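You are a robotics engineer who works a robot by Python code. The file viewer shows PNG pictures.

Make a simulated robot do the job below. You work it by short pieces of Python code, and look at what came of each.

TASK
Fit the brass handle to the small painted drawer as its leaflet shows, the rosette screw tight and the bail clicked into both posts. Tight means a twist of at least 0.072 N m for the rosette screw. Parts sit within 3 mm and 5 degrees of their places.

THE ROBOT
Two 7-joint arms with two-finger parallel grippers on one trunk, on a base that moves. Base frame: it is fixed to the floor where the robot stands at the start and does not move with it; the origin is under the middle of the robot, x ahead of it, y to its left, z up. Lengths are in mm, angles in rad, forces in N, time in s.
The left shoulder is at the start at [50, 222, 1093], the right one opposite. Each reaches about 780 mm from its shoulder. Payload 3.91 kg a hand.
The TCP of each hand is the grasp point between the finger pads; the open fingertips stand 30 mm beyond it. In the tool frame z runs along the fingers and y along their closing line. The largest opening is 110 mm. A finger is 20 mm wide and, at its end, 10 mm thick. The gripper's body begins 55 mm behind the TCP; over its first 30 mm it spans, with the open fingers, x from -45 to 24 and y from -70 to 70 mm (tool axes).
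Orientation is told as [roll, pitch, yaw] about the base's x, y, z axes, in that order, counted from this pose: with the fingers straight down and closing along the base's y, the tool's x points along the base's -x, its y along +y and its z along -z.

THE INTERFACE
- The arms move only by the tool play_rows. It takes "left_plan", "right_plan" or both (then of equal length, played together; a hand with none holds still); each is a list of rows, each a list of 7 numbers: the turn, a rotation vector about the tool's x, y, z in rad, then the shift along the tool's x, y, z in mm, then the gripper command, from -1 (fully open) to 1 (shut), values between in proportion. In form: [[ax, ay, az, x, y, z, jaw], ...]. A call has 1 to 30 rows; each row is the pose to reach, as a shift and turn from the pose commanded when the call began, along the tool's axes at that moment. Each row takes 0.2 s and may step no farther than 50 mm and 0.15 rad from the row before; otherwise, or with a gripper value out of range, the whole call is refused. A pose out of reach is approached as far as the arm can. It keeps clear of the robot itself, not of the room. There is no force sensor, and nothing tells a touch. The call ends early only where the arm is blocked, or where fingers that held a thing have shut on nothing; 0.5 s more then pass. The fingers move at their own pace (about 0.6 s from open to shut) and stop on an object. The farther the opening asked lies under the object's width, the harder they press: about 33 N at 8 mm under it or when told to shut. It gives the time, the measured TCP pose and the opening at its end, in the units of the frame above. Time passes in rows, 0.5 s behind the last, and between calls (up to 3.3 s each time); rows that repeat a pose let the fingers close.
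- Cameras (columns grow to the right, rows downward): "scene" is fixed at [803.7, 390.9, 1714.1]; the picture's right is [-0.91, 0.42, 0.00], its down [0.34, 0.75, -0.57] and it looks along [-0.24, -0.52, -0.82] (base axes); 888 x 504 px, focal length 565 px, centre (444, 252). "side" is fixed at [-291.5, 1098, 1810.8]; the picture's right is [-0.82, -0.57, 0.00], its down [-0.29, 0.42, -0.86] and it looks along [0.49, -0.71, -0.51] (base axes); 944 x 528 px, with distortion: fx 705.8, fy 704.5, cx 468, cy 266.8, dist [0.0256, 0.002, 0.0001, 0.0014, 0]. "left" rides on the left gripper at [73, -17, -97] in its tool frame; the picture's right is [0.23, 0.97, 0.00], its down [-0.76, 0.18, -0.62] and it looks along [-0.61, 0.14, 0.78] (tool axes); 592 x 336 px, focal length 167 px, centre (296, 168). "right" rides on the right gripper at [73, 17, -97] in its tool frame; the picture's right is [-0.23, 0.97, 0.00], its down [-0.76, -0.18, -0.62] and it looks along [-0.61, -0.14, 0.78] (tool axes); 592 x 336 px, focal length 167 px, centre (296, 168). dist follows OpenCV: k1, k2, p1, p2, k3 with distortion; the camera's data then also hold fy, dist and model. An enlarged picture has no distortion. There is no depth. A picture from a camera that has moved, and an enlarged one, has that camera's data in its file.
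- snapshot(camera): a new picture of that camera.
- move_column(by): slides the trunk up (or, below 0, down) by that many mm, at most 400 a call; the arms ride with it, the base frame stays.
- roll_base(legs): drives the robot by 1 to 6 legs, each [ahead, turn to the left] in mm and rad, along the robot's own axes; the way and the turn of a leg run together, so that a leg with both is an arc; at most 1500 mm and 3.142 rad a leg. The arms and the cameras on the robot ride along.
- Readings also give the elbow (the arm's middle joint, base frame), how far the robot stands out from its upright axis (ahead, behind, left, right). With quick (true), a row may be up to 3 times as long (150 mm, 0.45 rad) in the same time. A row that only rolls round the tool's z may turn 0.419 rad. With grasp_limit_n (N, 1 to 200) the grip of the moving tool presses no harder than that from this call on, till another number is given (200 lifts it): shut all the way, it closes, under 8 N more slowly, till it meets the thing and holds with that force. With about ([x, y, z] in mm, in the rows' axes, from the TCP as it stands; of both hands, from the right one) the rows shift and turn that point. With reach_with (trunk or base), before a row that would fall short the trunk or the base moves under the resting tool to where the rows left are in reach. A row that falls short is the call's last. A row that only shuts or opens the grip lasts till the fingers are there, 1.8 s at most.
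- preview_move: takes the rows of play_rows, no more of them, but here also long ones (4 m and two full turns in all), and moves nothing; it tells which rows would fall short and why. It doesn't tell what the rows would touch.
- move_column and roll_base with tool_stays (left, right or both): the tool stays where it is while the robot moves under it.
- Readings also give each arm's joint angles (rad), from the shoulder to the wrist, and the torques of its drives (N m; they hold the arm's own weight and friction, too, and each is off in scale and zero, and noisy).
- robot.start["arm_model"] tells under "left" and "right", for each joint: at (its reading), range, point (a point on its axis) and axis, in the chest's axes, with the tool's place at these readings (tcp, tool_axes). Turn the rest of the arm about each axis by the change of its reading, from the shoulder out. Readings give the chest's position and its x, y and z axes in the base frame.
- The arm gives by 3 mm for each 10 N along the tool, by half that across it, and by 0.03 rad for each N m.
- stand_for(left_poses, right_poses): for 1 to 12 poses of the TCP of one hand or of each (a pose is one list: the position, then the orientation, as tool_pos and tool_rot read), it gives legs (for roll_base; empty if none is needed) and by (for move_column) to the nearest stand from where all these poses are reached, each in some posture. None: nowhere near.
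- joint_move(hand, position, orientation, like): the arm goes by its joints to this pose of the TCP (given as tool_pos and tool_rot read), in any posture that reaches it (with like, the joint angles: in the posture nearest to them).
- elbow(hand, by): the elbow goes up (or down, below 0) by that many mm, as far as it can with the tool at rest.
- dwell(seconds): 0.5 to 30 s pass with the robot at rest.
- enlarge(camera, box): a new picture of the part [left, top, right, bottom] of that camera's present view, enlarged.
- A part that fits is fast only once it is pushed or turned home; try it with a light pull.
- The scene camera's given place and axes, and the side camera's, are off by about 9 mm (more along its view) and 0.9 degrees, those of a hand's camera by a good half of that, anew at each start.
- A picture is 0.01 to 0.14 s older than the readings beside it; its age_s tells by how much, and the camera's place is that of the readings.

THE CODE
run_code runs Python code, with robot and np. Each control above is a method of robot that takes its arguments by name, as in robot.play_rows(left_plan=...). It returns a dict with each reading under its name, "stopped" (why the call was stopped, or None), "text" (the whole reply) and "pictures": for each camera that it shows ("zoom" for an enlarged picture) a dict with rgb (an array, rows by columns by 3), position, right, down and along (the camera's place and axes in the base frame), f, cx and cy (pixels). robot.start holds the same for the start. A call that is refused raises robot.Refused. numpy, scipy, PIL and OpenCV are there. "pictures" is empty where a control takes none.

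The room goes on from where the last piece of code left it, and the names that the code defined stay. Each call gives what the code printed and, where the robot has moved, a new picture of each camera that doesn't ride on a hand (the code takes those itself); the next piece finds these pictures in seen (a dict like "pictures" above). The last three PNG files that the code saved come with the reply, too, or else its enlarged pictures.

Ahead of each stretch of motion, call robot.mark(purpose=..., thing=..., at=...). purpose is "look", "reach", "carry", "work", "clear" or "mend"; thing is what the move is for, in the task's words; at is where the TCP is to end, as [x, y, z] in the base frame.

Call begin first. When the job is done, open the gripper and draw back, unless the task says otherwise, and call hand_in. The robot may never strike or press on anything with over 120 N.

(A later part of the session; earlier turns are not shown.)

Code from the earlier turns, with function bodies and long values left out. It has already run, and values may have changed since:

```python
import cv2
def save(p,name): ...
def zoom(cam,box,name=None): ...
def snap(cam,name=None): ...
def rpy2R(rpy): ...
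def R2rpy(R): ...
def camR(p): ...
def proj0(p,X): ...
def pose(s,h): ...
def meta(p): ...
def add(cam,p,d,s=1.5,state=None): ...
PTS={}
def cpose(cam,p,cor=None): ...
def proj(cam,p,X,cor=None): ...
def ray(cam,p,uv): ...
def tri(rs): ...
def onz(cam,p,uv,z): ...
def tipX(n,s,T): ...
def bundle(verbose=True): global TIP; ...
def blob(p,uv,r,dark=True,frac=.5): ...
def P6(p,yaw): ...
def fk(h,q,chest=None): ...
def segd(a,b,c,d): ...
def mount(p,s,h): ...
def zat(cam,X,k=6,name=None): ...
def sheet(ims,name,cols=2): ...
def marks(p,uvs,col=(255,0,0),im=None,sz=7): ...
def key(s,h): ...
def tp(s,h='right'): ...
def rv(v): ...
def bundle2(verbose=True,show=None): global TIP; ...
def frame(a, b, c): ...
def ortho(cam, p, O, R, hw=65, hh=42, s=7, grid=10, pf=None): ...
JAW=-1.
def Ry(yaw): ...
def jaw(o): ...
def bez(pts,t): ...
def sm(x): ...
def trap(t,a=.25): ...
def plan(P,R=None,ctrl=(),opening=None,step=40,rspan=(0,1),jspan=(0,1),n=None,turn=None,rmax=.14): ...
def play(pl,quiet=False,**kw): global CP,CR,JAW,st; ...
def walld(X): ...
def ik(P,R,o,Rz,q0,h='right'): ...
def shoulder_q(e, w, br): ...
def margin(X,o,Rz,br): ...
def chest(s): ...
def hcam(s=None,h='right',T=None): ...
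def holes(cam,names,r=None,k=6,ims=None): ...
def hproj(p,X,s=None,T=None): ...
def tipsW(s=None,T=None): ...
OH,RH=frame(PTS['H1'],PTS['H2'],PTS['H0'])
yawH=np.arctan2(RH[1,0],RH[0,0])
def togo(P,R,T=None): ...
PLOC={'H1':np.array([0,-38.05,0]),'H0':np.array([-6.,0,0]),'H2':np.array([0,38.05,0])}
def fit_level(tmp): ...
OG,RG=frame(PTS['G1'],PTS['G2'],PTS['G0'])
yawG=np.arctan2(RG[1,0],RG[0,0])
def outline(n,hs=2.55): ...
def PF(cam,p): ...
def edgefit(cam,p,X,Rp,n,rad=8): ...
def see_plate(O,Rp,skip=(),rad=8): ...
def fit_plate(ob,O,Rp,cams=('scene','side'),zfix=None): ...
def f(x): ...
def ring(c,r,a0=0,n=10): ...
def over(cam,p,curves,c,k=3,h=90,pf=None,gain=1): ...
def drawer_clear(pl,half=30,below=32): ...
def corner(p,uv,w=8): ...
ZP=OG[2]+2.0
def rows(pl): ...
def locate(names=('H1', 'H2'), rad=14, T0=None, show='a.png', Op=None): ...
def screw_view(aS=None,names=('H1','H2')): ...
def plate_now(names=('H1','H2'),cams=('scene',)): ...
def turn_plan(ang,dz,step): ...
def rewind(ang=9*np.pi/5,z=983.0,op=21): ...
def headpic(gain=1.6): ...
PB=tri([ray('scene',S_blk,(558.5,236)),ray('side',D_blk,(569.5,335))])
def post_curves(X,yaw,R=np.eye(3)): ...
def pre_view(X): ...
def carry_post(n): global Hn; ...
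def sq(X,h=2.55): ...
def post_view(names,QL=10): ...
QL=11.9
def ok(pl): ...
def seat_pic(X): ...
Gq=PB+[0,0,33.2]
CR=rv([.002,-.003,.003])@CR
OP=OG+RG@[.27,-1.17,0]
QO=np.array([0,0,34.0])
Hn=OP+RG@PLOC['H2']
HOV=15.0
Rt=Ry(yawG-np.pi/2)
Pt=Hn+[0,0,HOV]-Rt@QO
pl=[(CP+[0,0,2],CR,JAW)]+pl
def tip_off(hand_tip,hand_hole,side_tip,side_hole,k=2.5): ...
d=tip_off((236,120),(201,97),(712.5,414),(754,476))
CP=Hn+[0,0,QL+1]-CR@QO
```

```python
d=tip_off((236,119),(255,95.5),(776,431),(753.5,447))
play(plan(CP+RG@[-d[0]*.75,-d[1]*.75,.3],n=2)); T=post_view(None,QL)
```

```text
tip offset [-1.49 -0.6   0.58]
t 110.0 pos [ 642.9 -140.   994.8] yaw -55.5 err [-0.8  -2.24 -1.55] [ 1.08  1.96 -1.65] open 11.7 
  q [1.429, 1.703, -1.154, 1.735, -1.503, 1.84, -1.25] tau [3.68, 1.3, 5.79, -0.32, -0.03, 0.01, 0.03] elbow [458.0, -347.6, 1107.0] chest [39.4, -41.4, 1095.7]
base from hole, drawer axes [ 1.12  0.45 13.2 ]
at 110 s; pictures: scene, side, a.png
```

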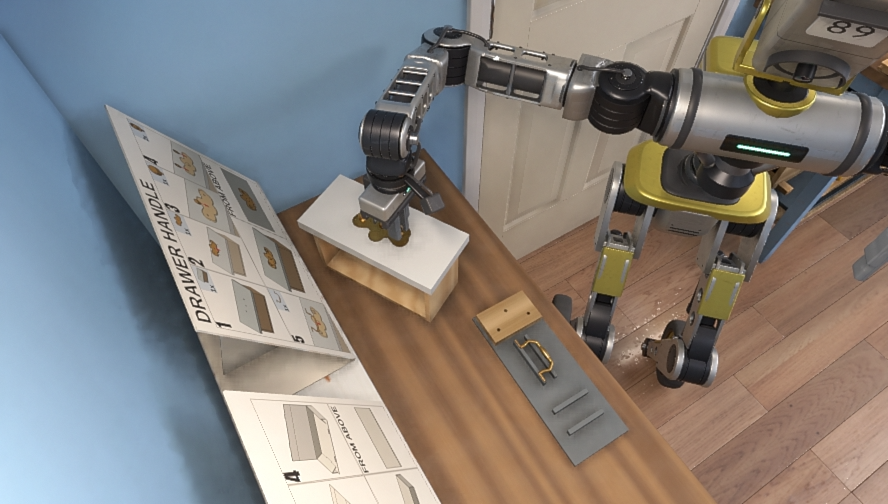

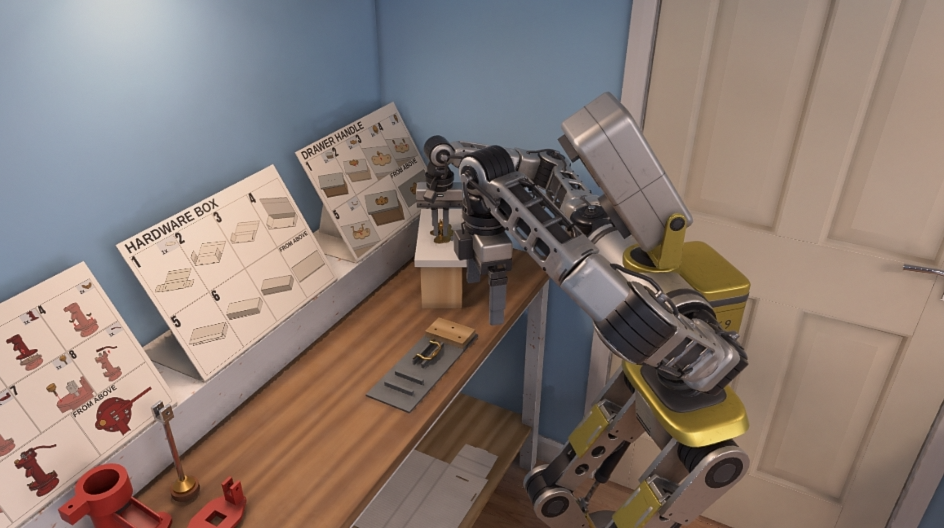

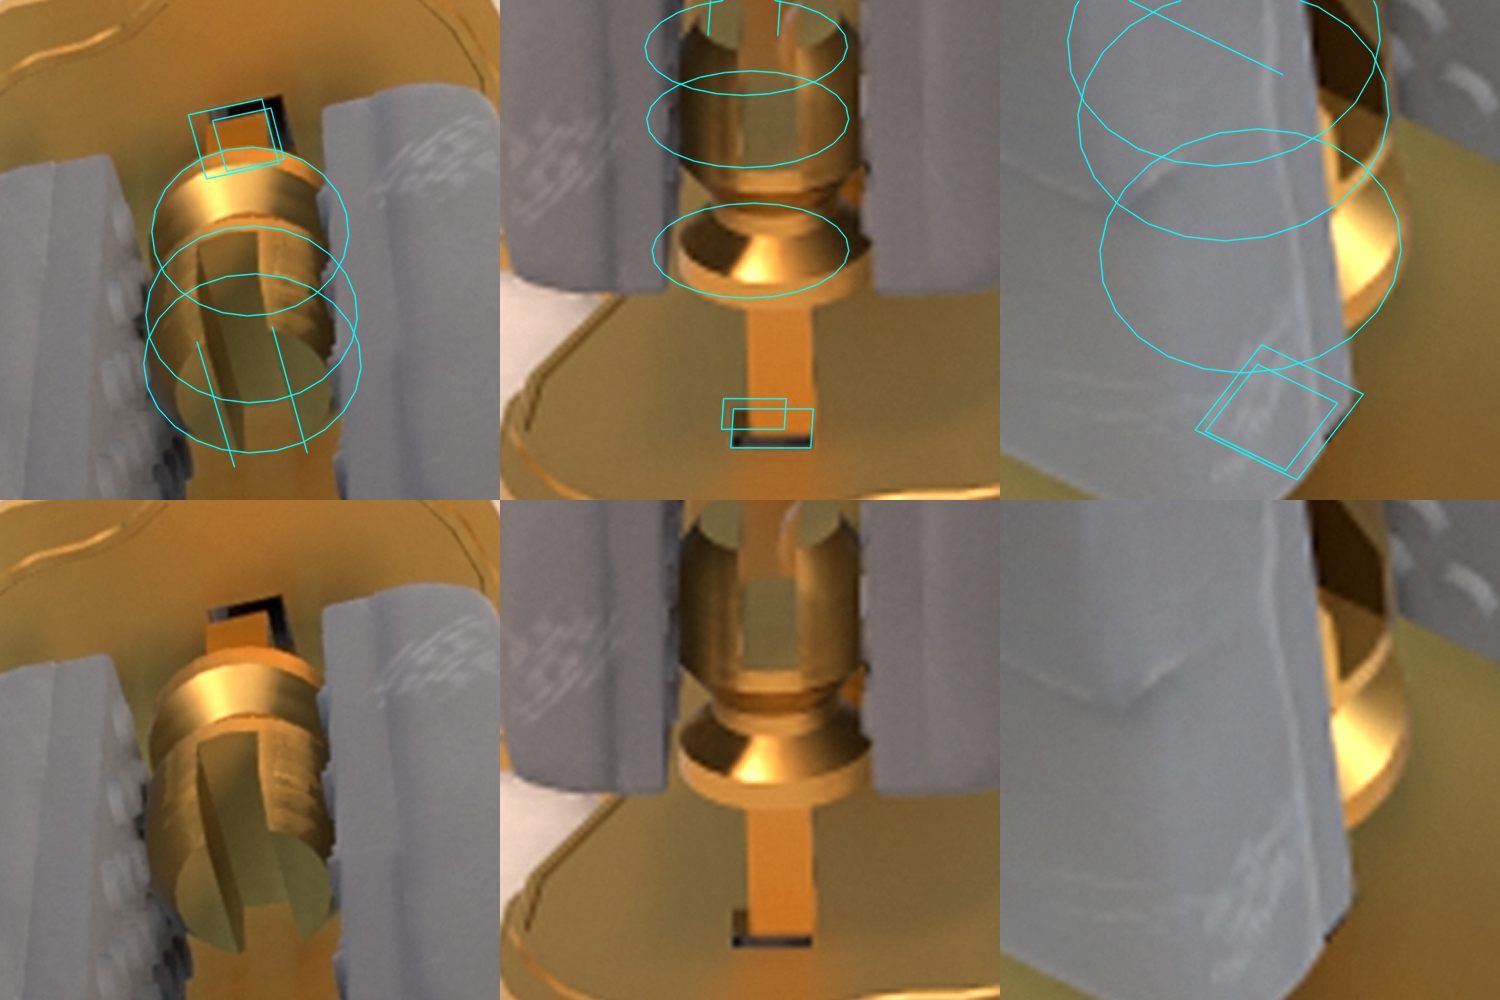

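```python
d=tip_off((236,119),(245,102),(782,436),(772,448))
robot.mark(purpose='work',thing='second post',at=list(map(float,Hn+[0,0,34])))
e=RG@[-d[0],-d[1],0]
play([(CP+e+[0,0,-z],CR,JAW) for z in(0,.3,1.4,2.8,4.2)]); T=post_view(None,QL)
```

```text
tip offset [-0.72 -0.36  0.43]
t 111.3 pos [ 644.5 -140.4  992.2] yaw -55.3 err [ 0.41 -3.35  0.05] [ 4.17 -0.76  1.34] open 11.7 
  q [1.424, 1.705, -1.159, 1.733, -1.503, 1.827, -1.253] tau [3.77, 1.43, 5.55, -0.54, -0.18, -0.06, -0.06] elbow [461.2, -348.4, 1106.7] chest [39.2, -41.4, 1095.7]
base from hole, drawer axes [1.84 0.8  9.  ]
at 111 s; pictures: scene, side, a.png
```

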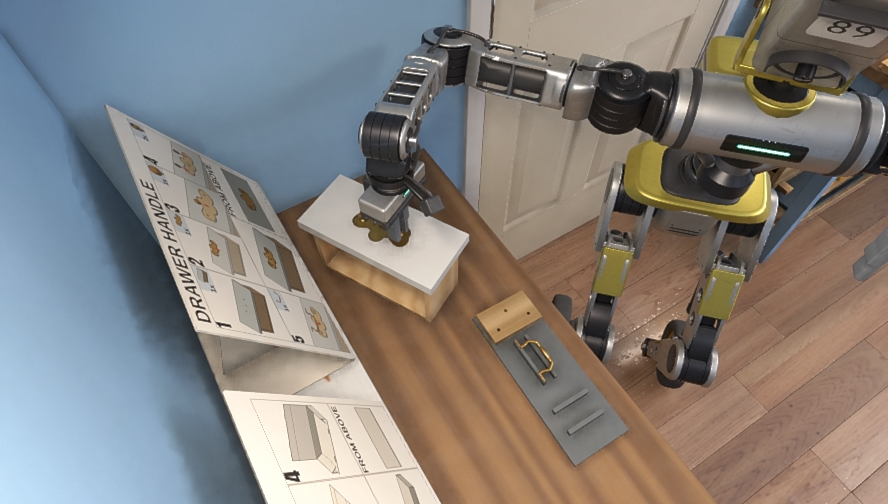

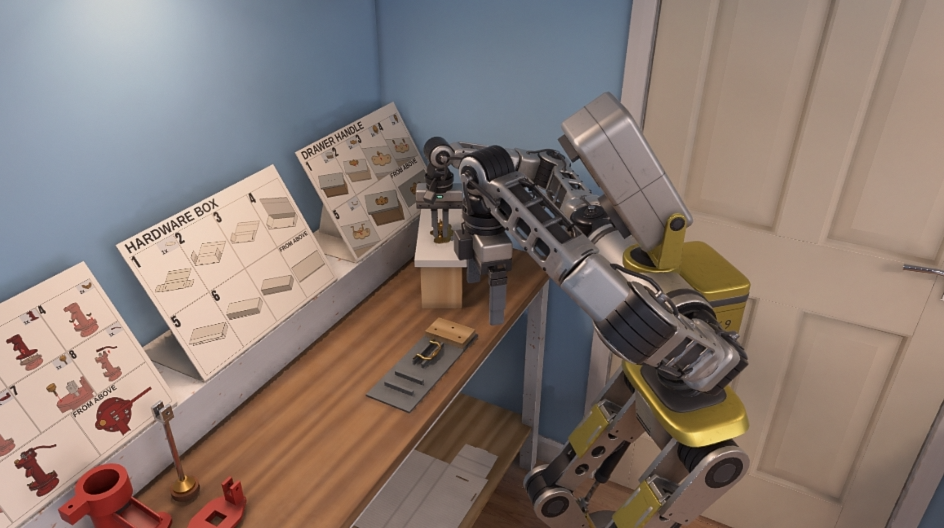

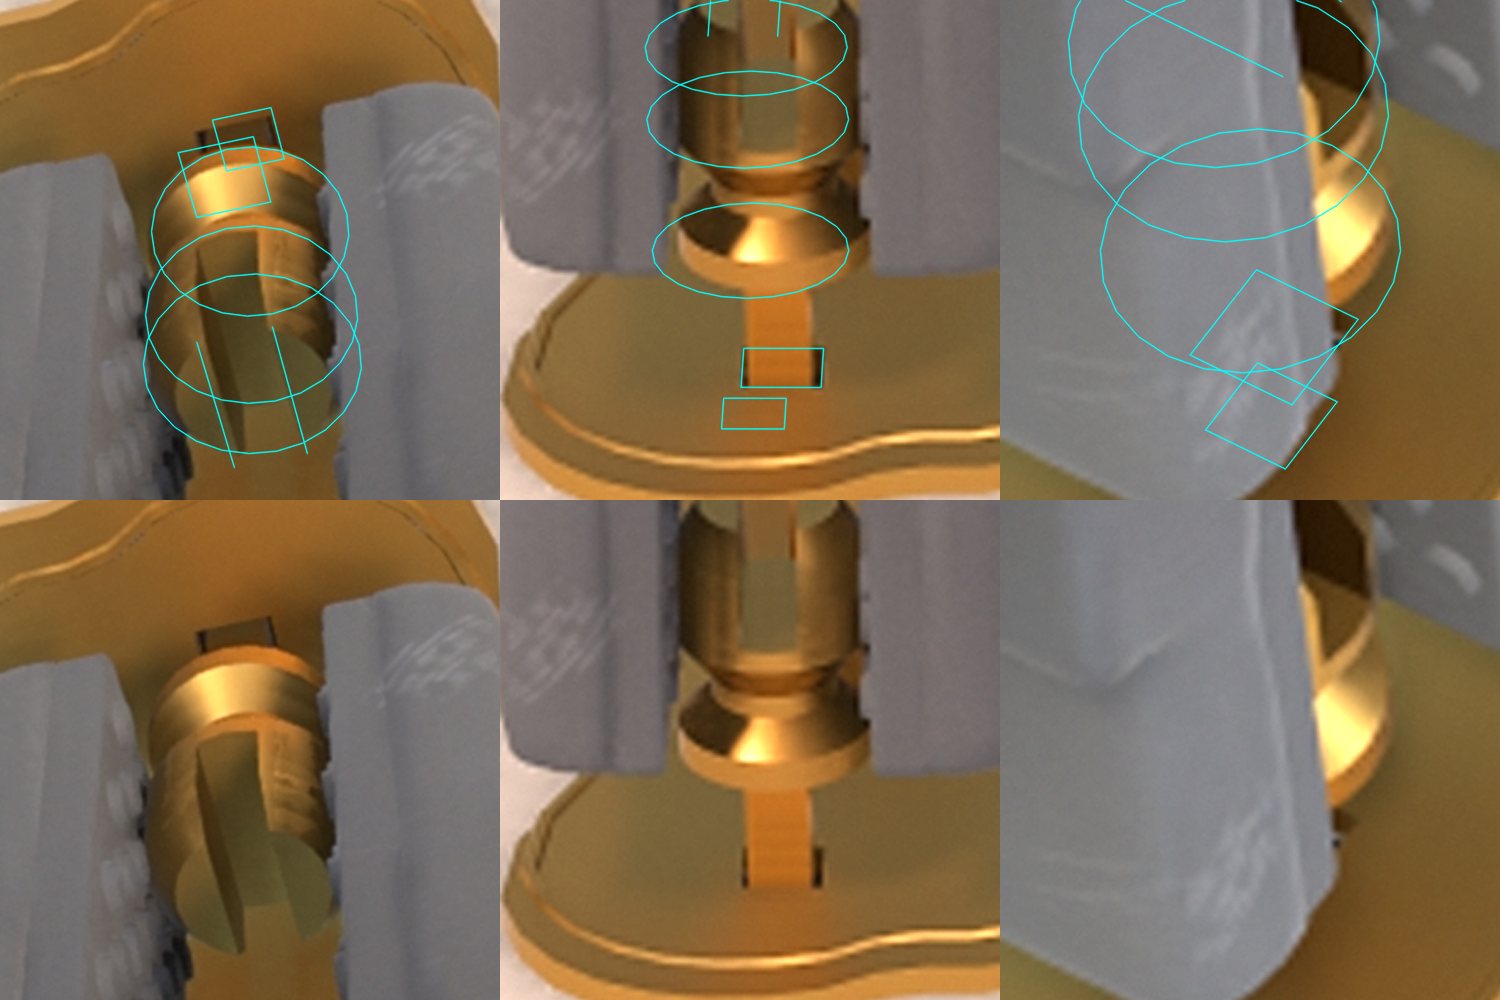

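```python
play(plan(CP+RG@[-.2,0,-3.5],n=2)); T=post_view(None,QL)
```

```text
t 111.9 pos [ 643.5 -139.8  989.1] yaw -55.3 err [-0.43 -2.63  0.45] [ 4.74 -1.58  1.34] open 11.7 
  q [1.417, 1.712, -1.166, 1.74, -1.503, 1.813, -1.253] tau [3.38, 2.79, 5.26, -0.26, -0.06, 0.09, -0.02] elbow [457.5, -349.4, 1108.6] chest [39.4, -41.3, 1095.7]
base from hole, drawer axes [1.64 0.8  5.5 ]
at 112 s; pictures: scene, side, a.png
```

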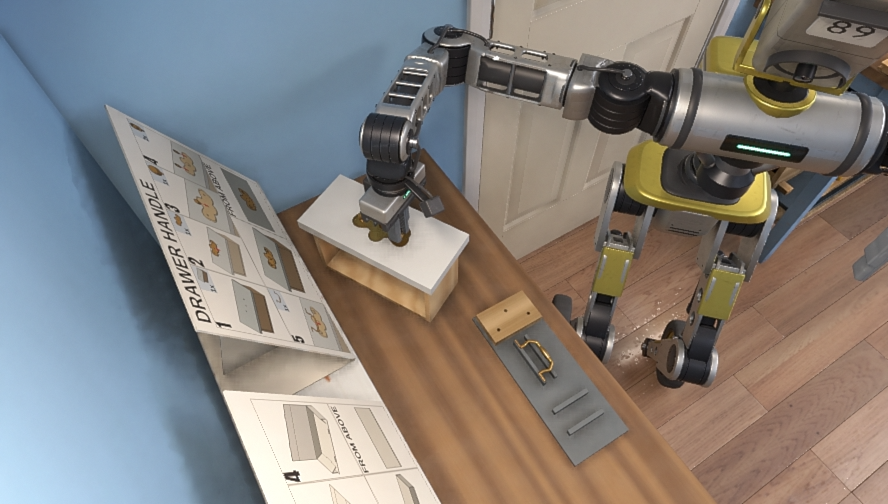

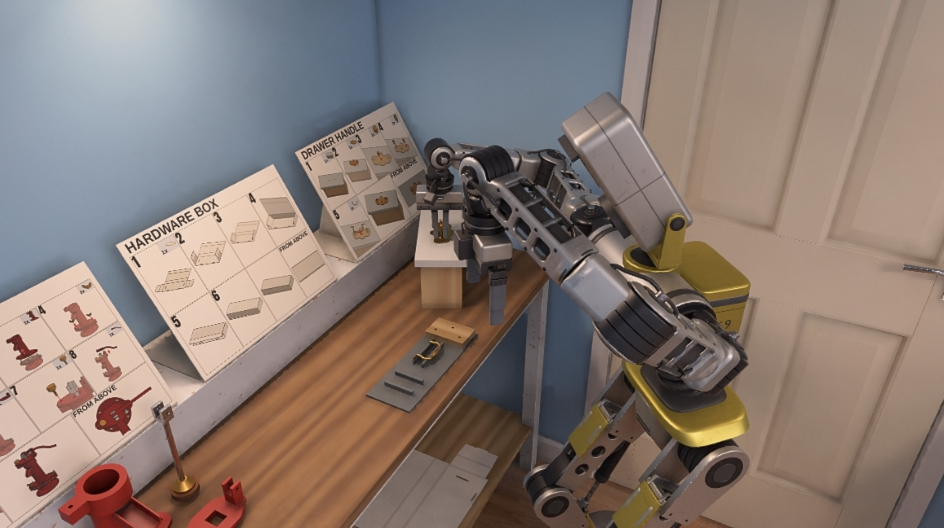

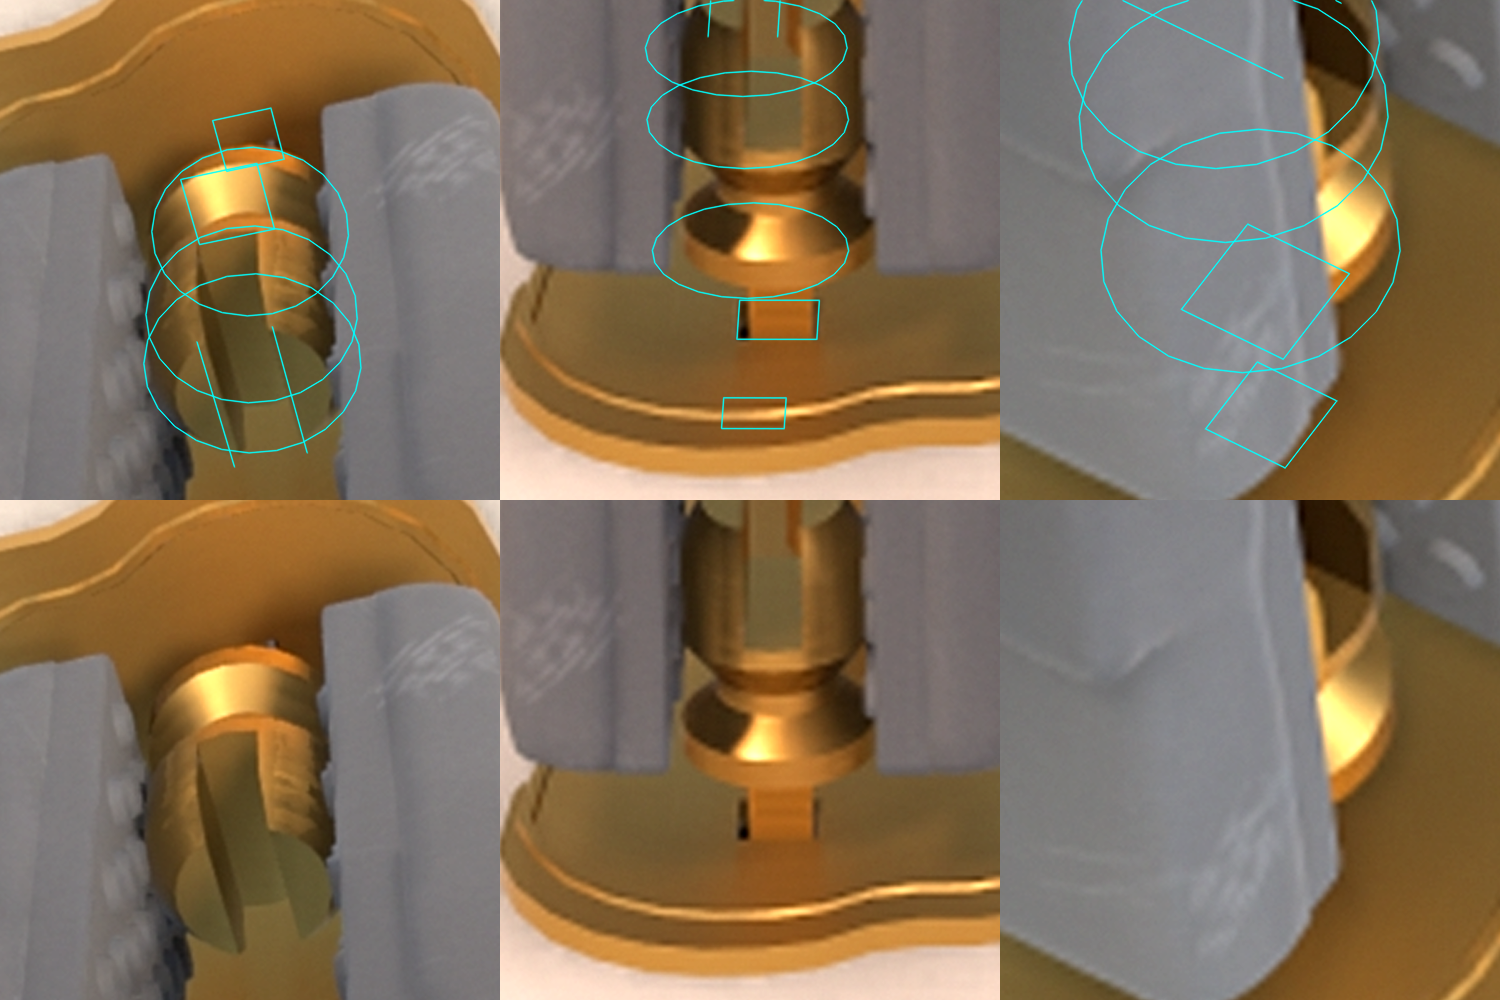

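```python
zfree=CP[2]-5.3
play(plan(CP+RG@[.1,0,-15.3],n=6),grasp_limit_n=33); v=[seat_pic(Hn)]; T=post_view(None,QL); sheet(v,'b.png',1)
```

```text
t 113.4 pos [ 641.6 -139.4  981.4] yaw -55.3 err [-2.41 -2.29  8.05] [ 4.74 -1.59  0.34] open 12.1 
  q [1.4, 1.719, -1.18, 1.745, -1.504, 1.778, -1.255] tau [-0.69, 0.97, 1.05, -0.22, -0.23, -0.12, -0.06] elbow [457.2, -353.9, 1110.6] chest [38.4, -41.7, 1095.5]
base from hole, drawer axes [ 1.74  0.8  -9.8 ]
at 113 s; pictures: scene, side, a.png, b.png
```

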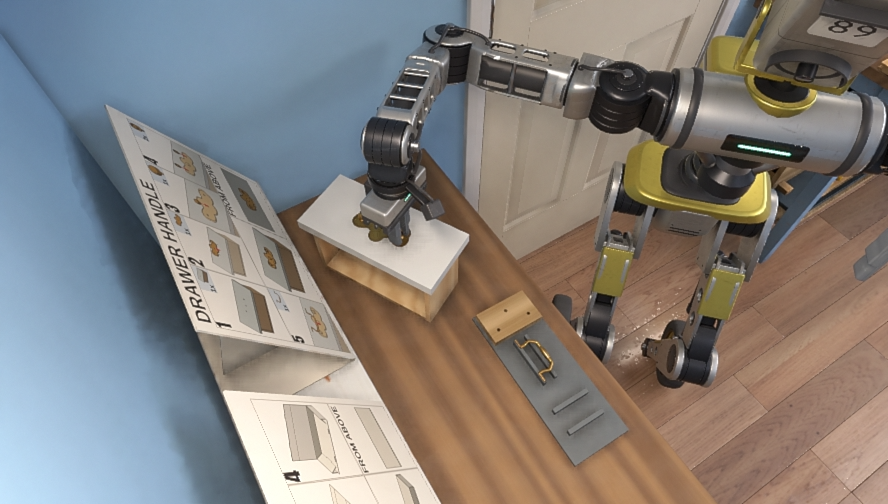

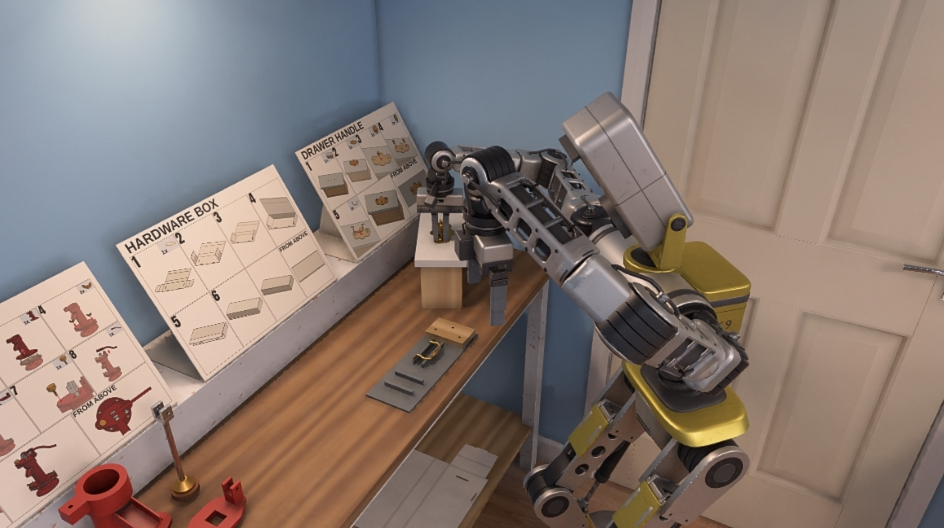

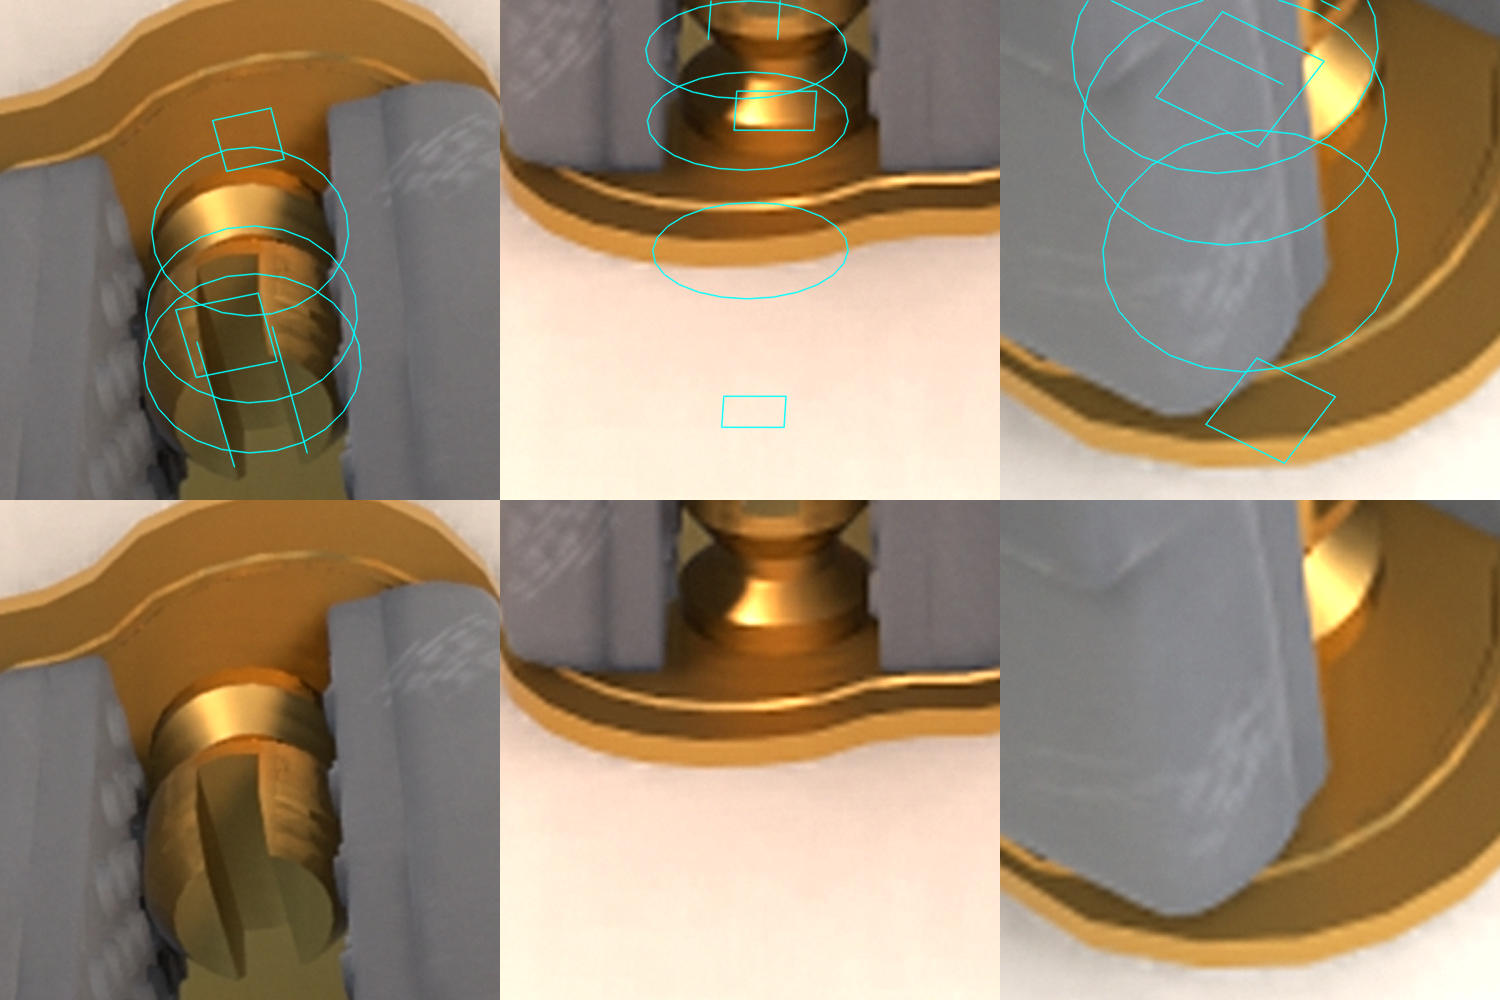

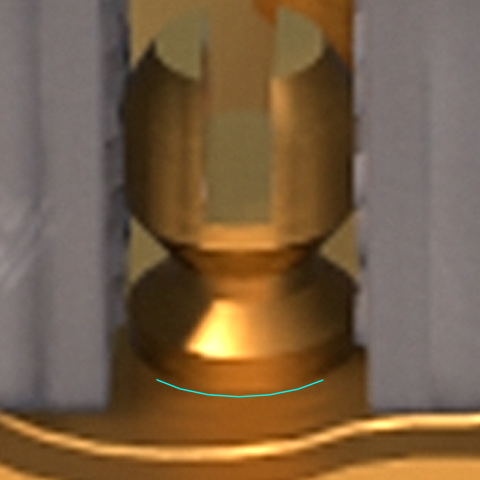

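```python
play(plan(np.array([CP[0],CP[1],982.3]),n=3)); v.append(seat_pic(Hn)); sheet(v,'b.png',3)
```

```text
t 114.1 pos [ 641.7 -139.3  981.4] yaw -55.4 err [-2.31 -2.19 -0.9 ] [ 1.9   2.53 -0.65] open 11.9 
  q [1.4, 1.717, -1.176, 1.745, -1.503, 1.787, -1.253] tau [3.63, 2.5, 5.77, -0.7, -0.42, 0.06, -0.01] elbow [457.7, -353.0, 1106.4] chest [40.8, -41.8, 1095.3]
at 114 s; pictures: scene, side, b.png
```

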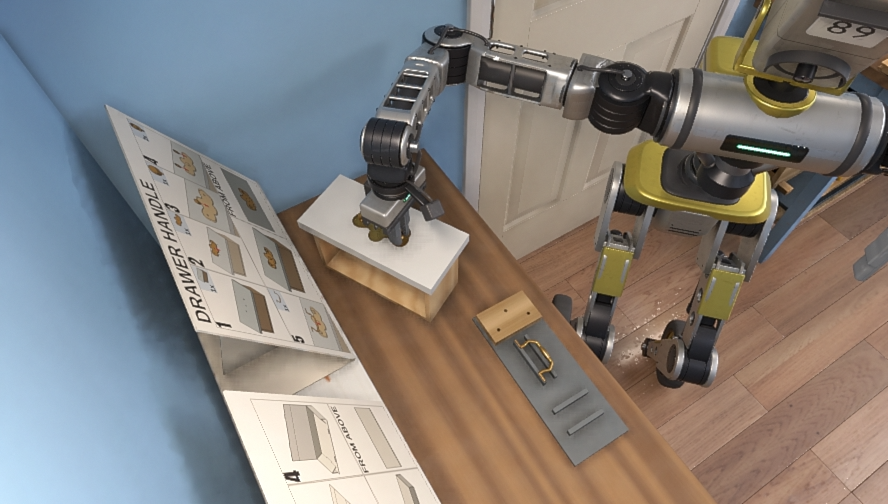

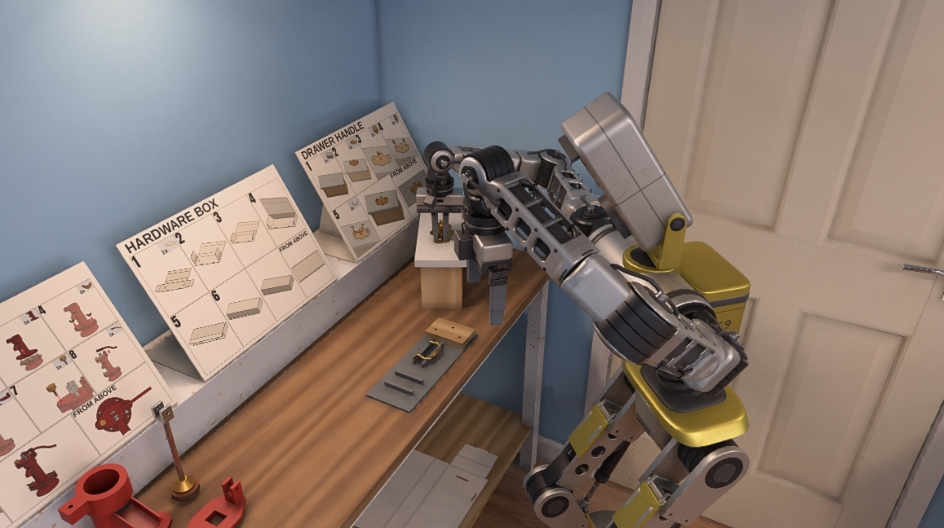

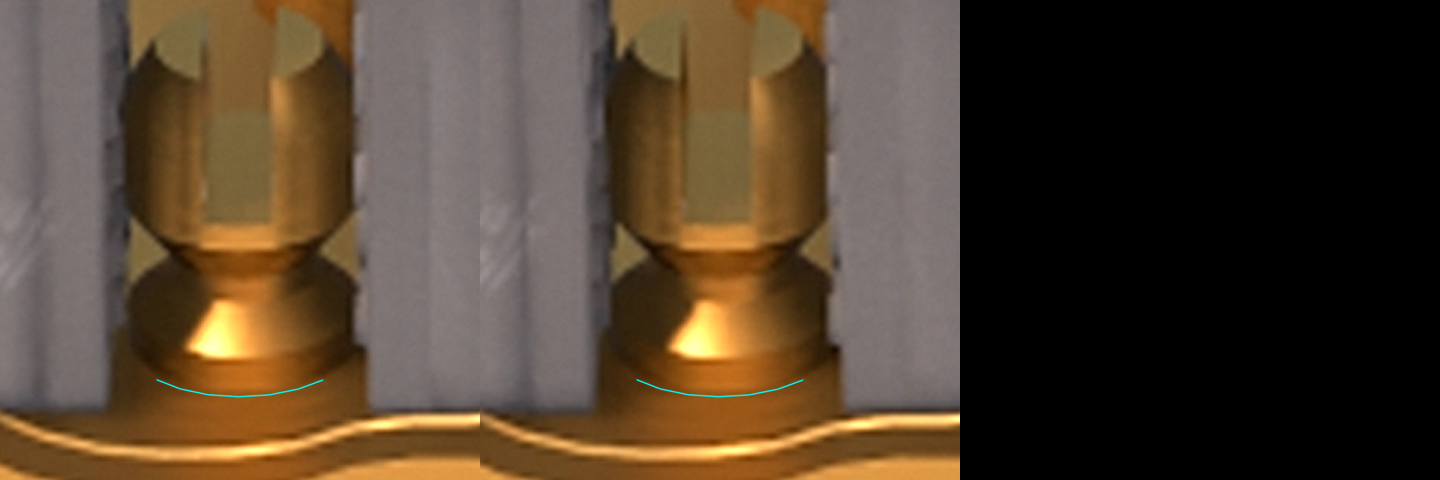

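```python
play([(CP+[0,0,1.2],CR,JAW)]); v.append(seat_pic(Hn)); sheet(v,'b.png',3)
```

```text
t 114.4 pos [ 641.7 -139.3  981.4] yaw -55.4 err [-2.31 -2.19 -2.1 ] [ 1.9   2.53 -0.65] open 11.8 
  q [1.4, 1.717, -1.176, 1.747, -1.503, 1.787, -1.253] tau [4.38, 2.91, 6.78, -0.97, -0.4, 0.13, -0.04] elbow [459.2, -353.4, 1108.0] chest [40.9, -41.8, 1095.5]
at 114 s; pictures: scene, side, b.png
```

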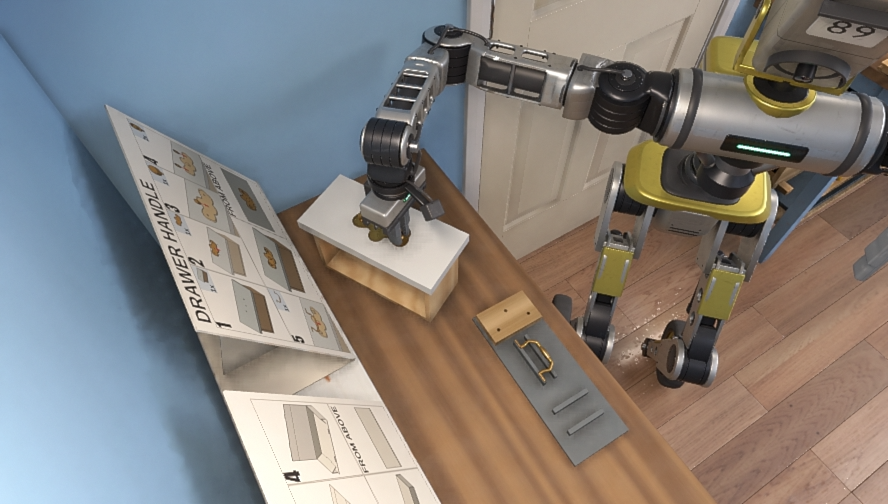

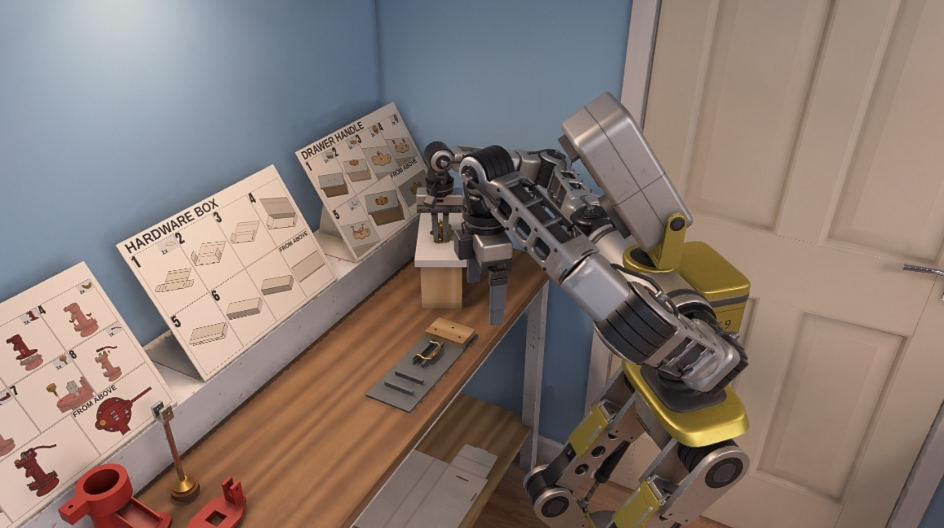

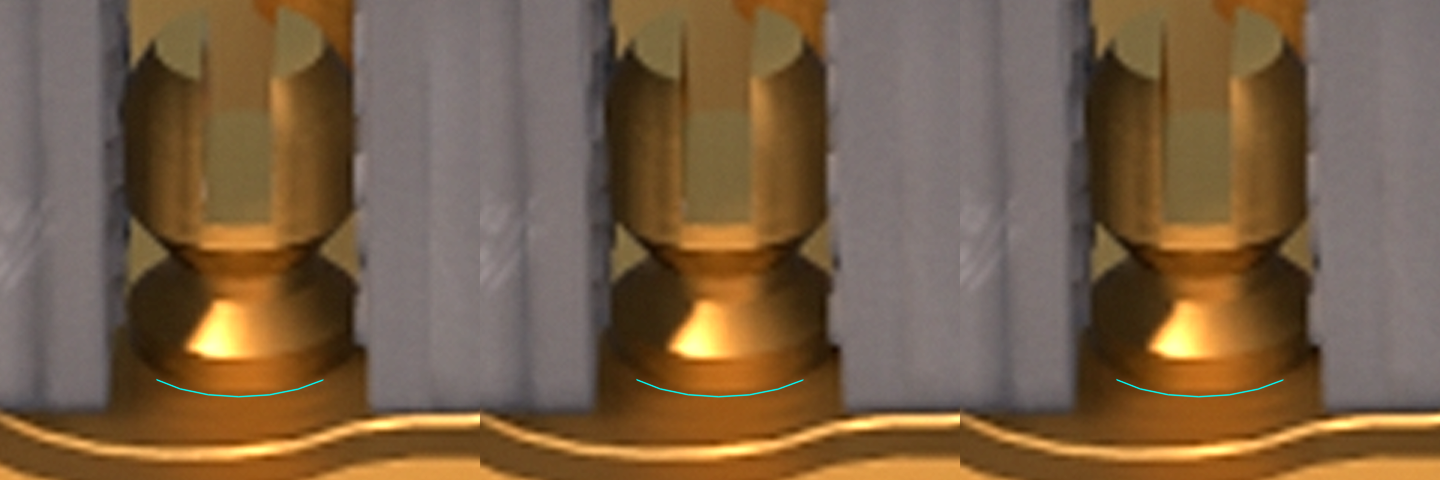

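```python
OB=(PTS['pin1']+PTS['pin2'])/2; print(PTS['pin1'],PTS['pin2'],OB)
sB=zat('scene',OB+RH@[-15,0,0],8,'b.png'); dB=zat('side',OB+RH@[-15,0,0],14,'c.png')
sheet([ortho('scene',sB,OB+RH@[-10,0,0],RH,55,30,9),ortho('side',dB,OB+RH@[-10,0,0],RH,55,30,9)],'a.png',1)
```

```text
[518.67  60.81 821.52] [509.51 147.71 822.15] [514.09 104.26 821.83]
at 114 s; pictures: b.png, c.png, a.png
```

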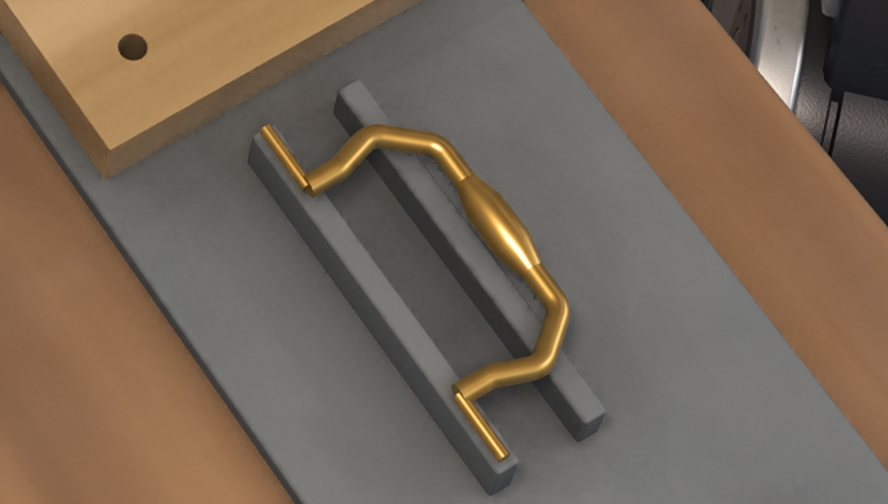

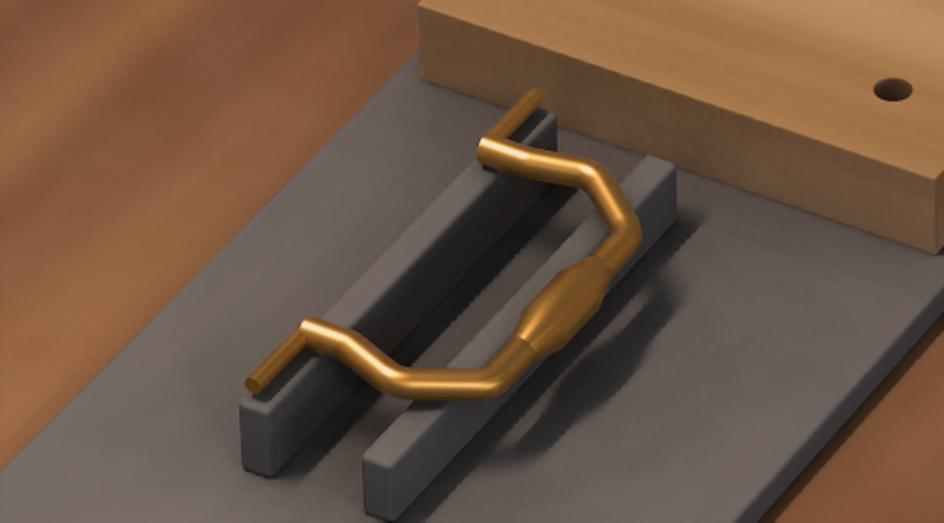

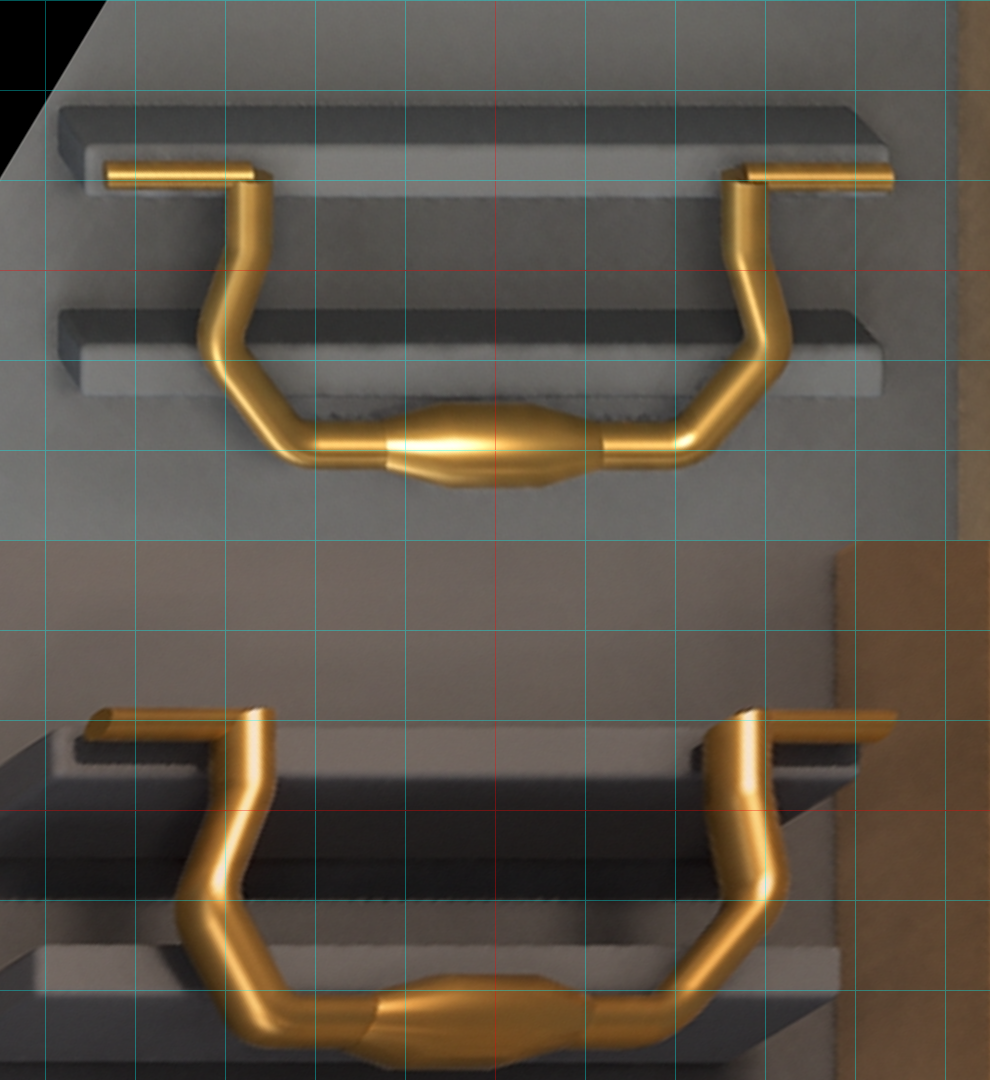

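```python
def t2(a,b): return tri([ray('scene',sB,a),ray('side',dB,b)])
e1,e2=t2((265.5,127),(535,95)),t2((504,458),(252,385)); OB=(e1+e2)/2; print(e1,e2,np.linalg.norm(e1-e2),np.degrees(np.arctan2(-(e2-e1)[0],(e2-e1)[1])))
for n,a,b in(('bulge',(499,222),(568,305)),('corner1',(310,188),(486,151)),('corner2',(460,393),(310,332)),('bend1',(374,136),(588,173)),('bend2',(543,366),(397,382)),('bend1b',(437,145),(627,233)),('bend2b',(559,306),(492,386)),('rail2',(605,410),(391,467)),('rail2b',(581,427),(363,456)),('rail1',(518,461),(268,407))):
    X=t2(a,b); print(n,RH.T@(X-OB),round(X[2],1))
```

```text
[518.53  60.45 821.13] [509.91 147.21 820.95] 87.19126085790995 5.670156738848388
bulge [-31.73  -0.72  -2.7 ] 818.3
corner1 [ -0.51 -27.16  -0.53] 820.5
corner2 [-0.5  27.29 -0.43] 820.6
bend1 [-18.95 -29.54   0.34] 821.4
bend2 [-19.23  31.21  -0.74] 820.3
bend1b [-30.67 -21.89  -2.61] 818.4
bend2b [-31.21  21.51  -3.62] 817.4
rail2 [-26.29  44.61  -5.7 ] 815.3
rail2b [-20.33  44.41  -6.35] 814.7
rail1 [-3.07 44.7  -2.74] 818.3
at 114 s; pictures: none, as the robot has not moved
```

```python
CP=CP+[-.8,-1.4,0]; CR=rv([.003,0,0])@CR
robot.mark(purpose='clear',thing='second post',at=list(map(float,CP+[0,0,30])))
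play([(CP,CR,jaw(24))],quiet=True)
yawB=np.radians(5.8); RB=rv([0,0,yawB]); BU=OB+RB@[-31.2,0,-3.1]; Gb=np.r_[BU[:2],846.6]
robot.mark(purpose='reach',thing='bail',at=list(map(float,Gb)))
pl=plan(Gb+[0,0,12],Ry(yawB-np.pi/2),ctrl=[CP+[0,0,60],CP+[-5,5,50],[560,-20,1010],[480,100,1010],Gb+[0,0,90]],opening=18,rspan=(.15,.88),jspan=(.2,.6),step=42)
print(len(pl),drawer_clear(pl),np.array([p for p,_,_ in pl]).round())
BL=np.array([[0,-43.6,0],[0,-27.3,0],[-8.3,-27.3,0],[-18.8,-30.5,-1],[-31.2,-21.7,-3.1],[-31.2,21.7,-3.1],[-18.8,30.5,-1],[-8.3,27.3,0],[0,27.3,0],[0,43.6,0]])
def bail_view(O,Rb,T=None,fn='a.png'):
    T=(CP,CR) if T is None else T
    Wv=np.array(list(tipsW(T=T).values())); cur=[O+BL@Rb.T,Wv[:2],Wv[2:]]; X=O+Rb@[-18,0,0]; out=[]
    for cam,k in(('right',3),('side',14),('scene',9)):
        p=zat(cam,X,k); pf=(lambda X:hproj(p,X,T=T)) if cam=='right' else PF(cam,p); s=1.55 if cam=='right' else 1
        im=cv2.resize(np.asarray(p['rgb']).astype(np.uint8),None,fx=s,fy=s,interpolation=cv2.INTER_CUBIC)
        for C in cur: cv2.polylines(im,[np.round(((pf(C)+.5)*s-.5)*16).astype(np.int32)],False,(0,255,255),1,cv2.LINE_AA,4)
        out.append(im)
    sheet(out,fn,2)
if ok(pl) and drawer_clear(pl)>25:
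    play(pl); bail_view(OB,RB); sP=zat('scene',OP,9); dP=zat('side',OP+[0,0,8],14); sheet([sP,dP],'b.png',1)
```

```text
13 36.882530952187835 [[ 643. -138.  990.]
 [ 642. -136. 1009.]
 [ 626. -115. 1024.]
 [ 603.  -81. 1022.]
 [ 579.  -47. 1016.]
 [ 556.  -13. 1007.]
 [ 534.   21.  995.]
 [ 513.   53.  978.]
 [ 496.   80.  952.]
 [ 486.   96.  916.]
 [ 483.  100.  884.]
 [ 483.  101.  865.]
 [ 483.  101.  859.]]
every row is in reach
t 118.1 pos [481.7  96.5 856.1] yaw -84.3 err [-1.48 -4.18 -2.5 ] [-6.07  0.39 -1.44] open 17.7 
  q [1.183, 1.056, -1.288, 2.021, -1.763, 1.606, 0.145] tau [8.93, 2.59, 5.59, 1.0, -0.01, -0.04, -0.01] elbow [534.9, -183.1, 1041.7] chest [40.9, -41.3, 1098.1]
at 118 s; pictures: scene, side, a.png, b.png
```

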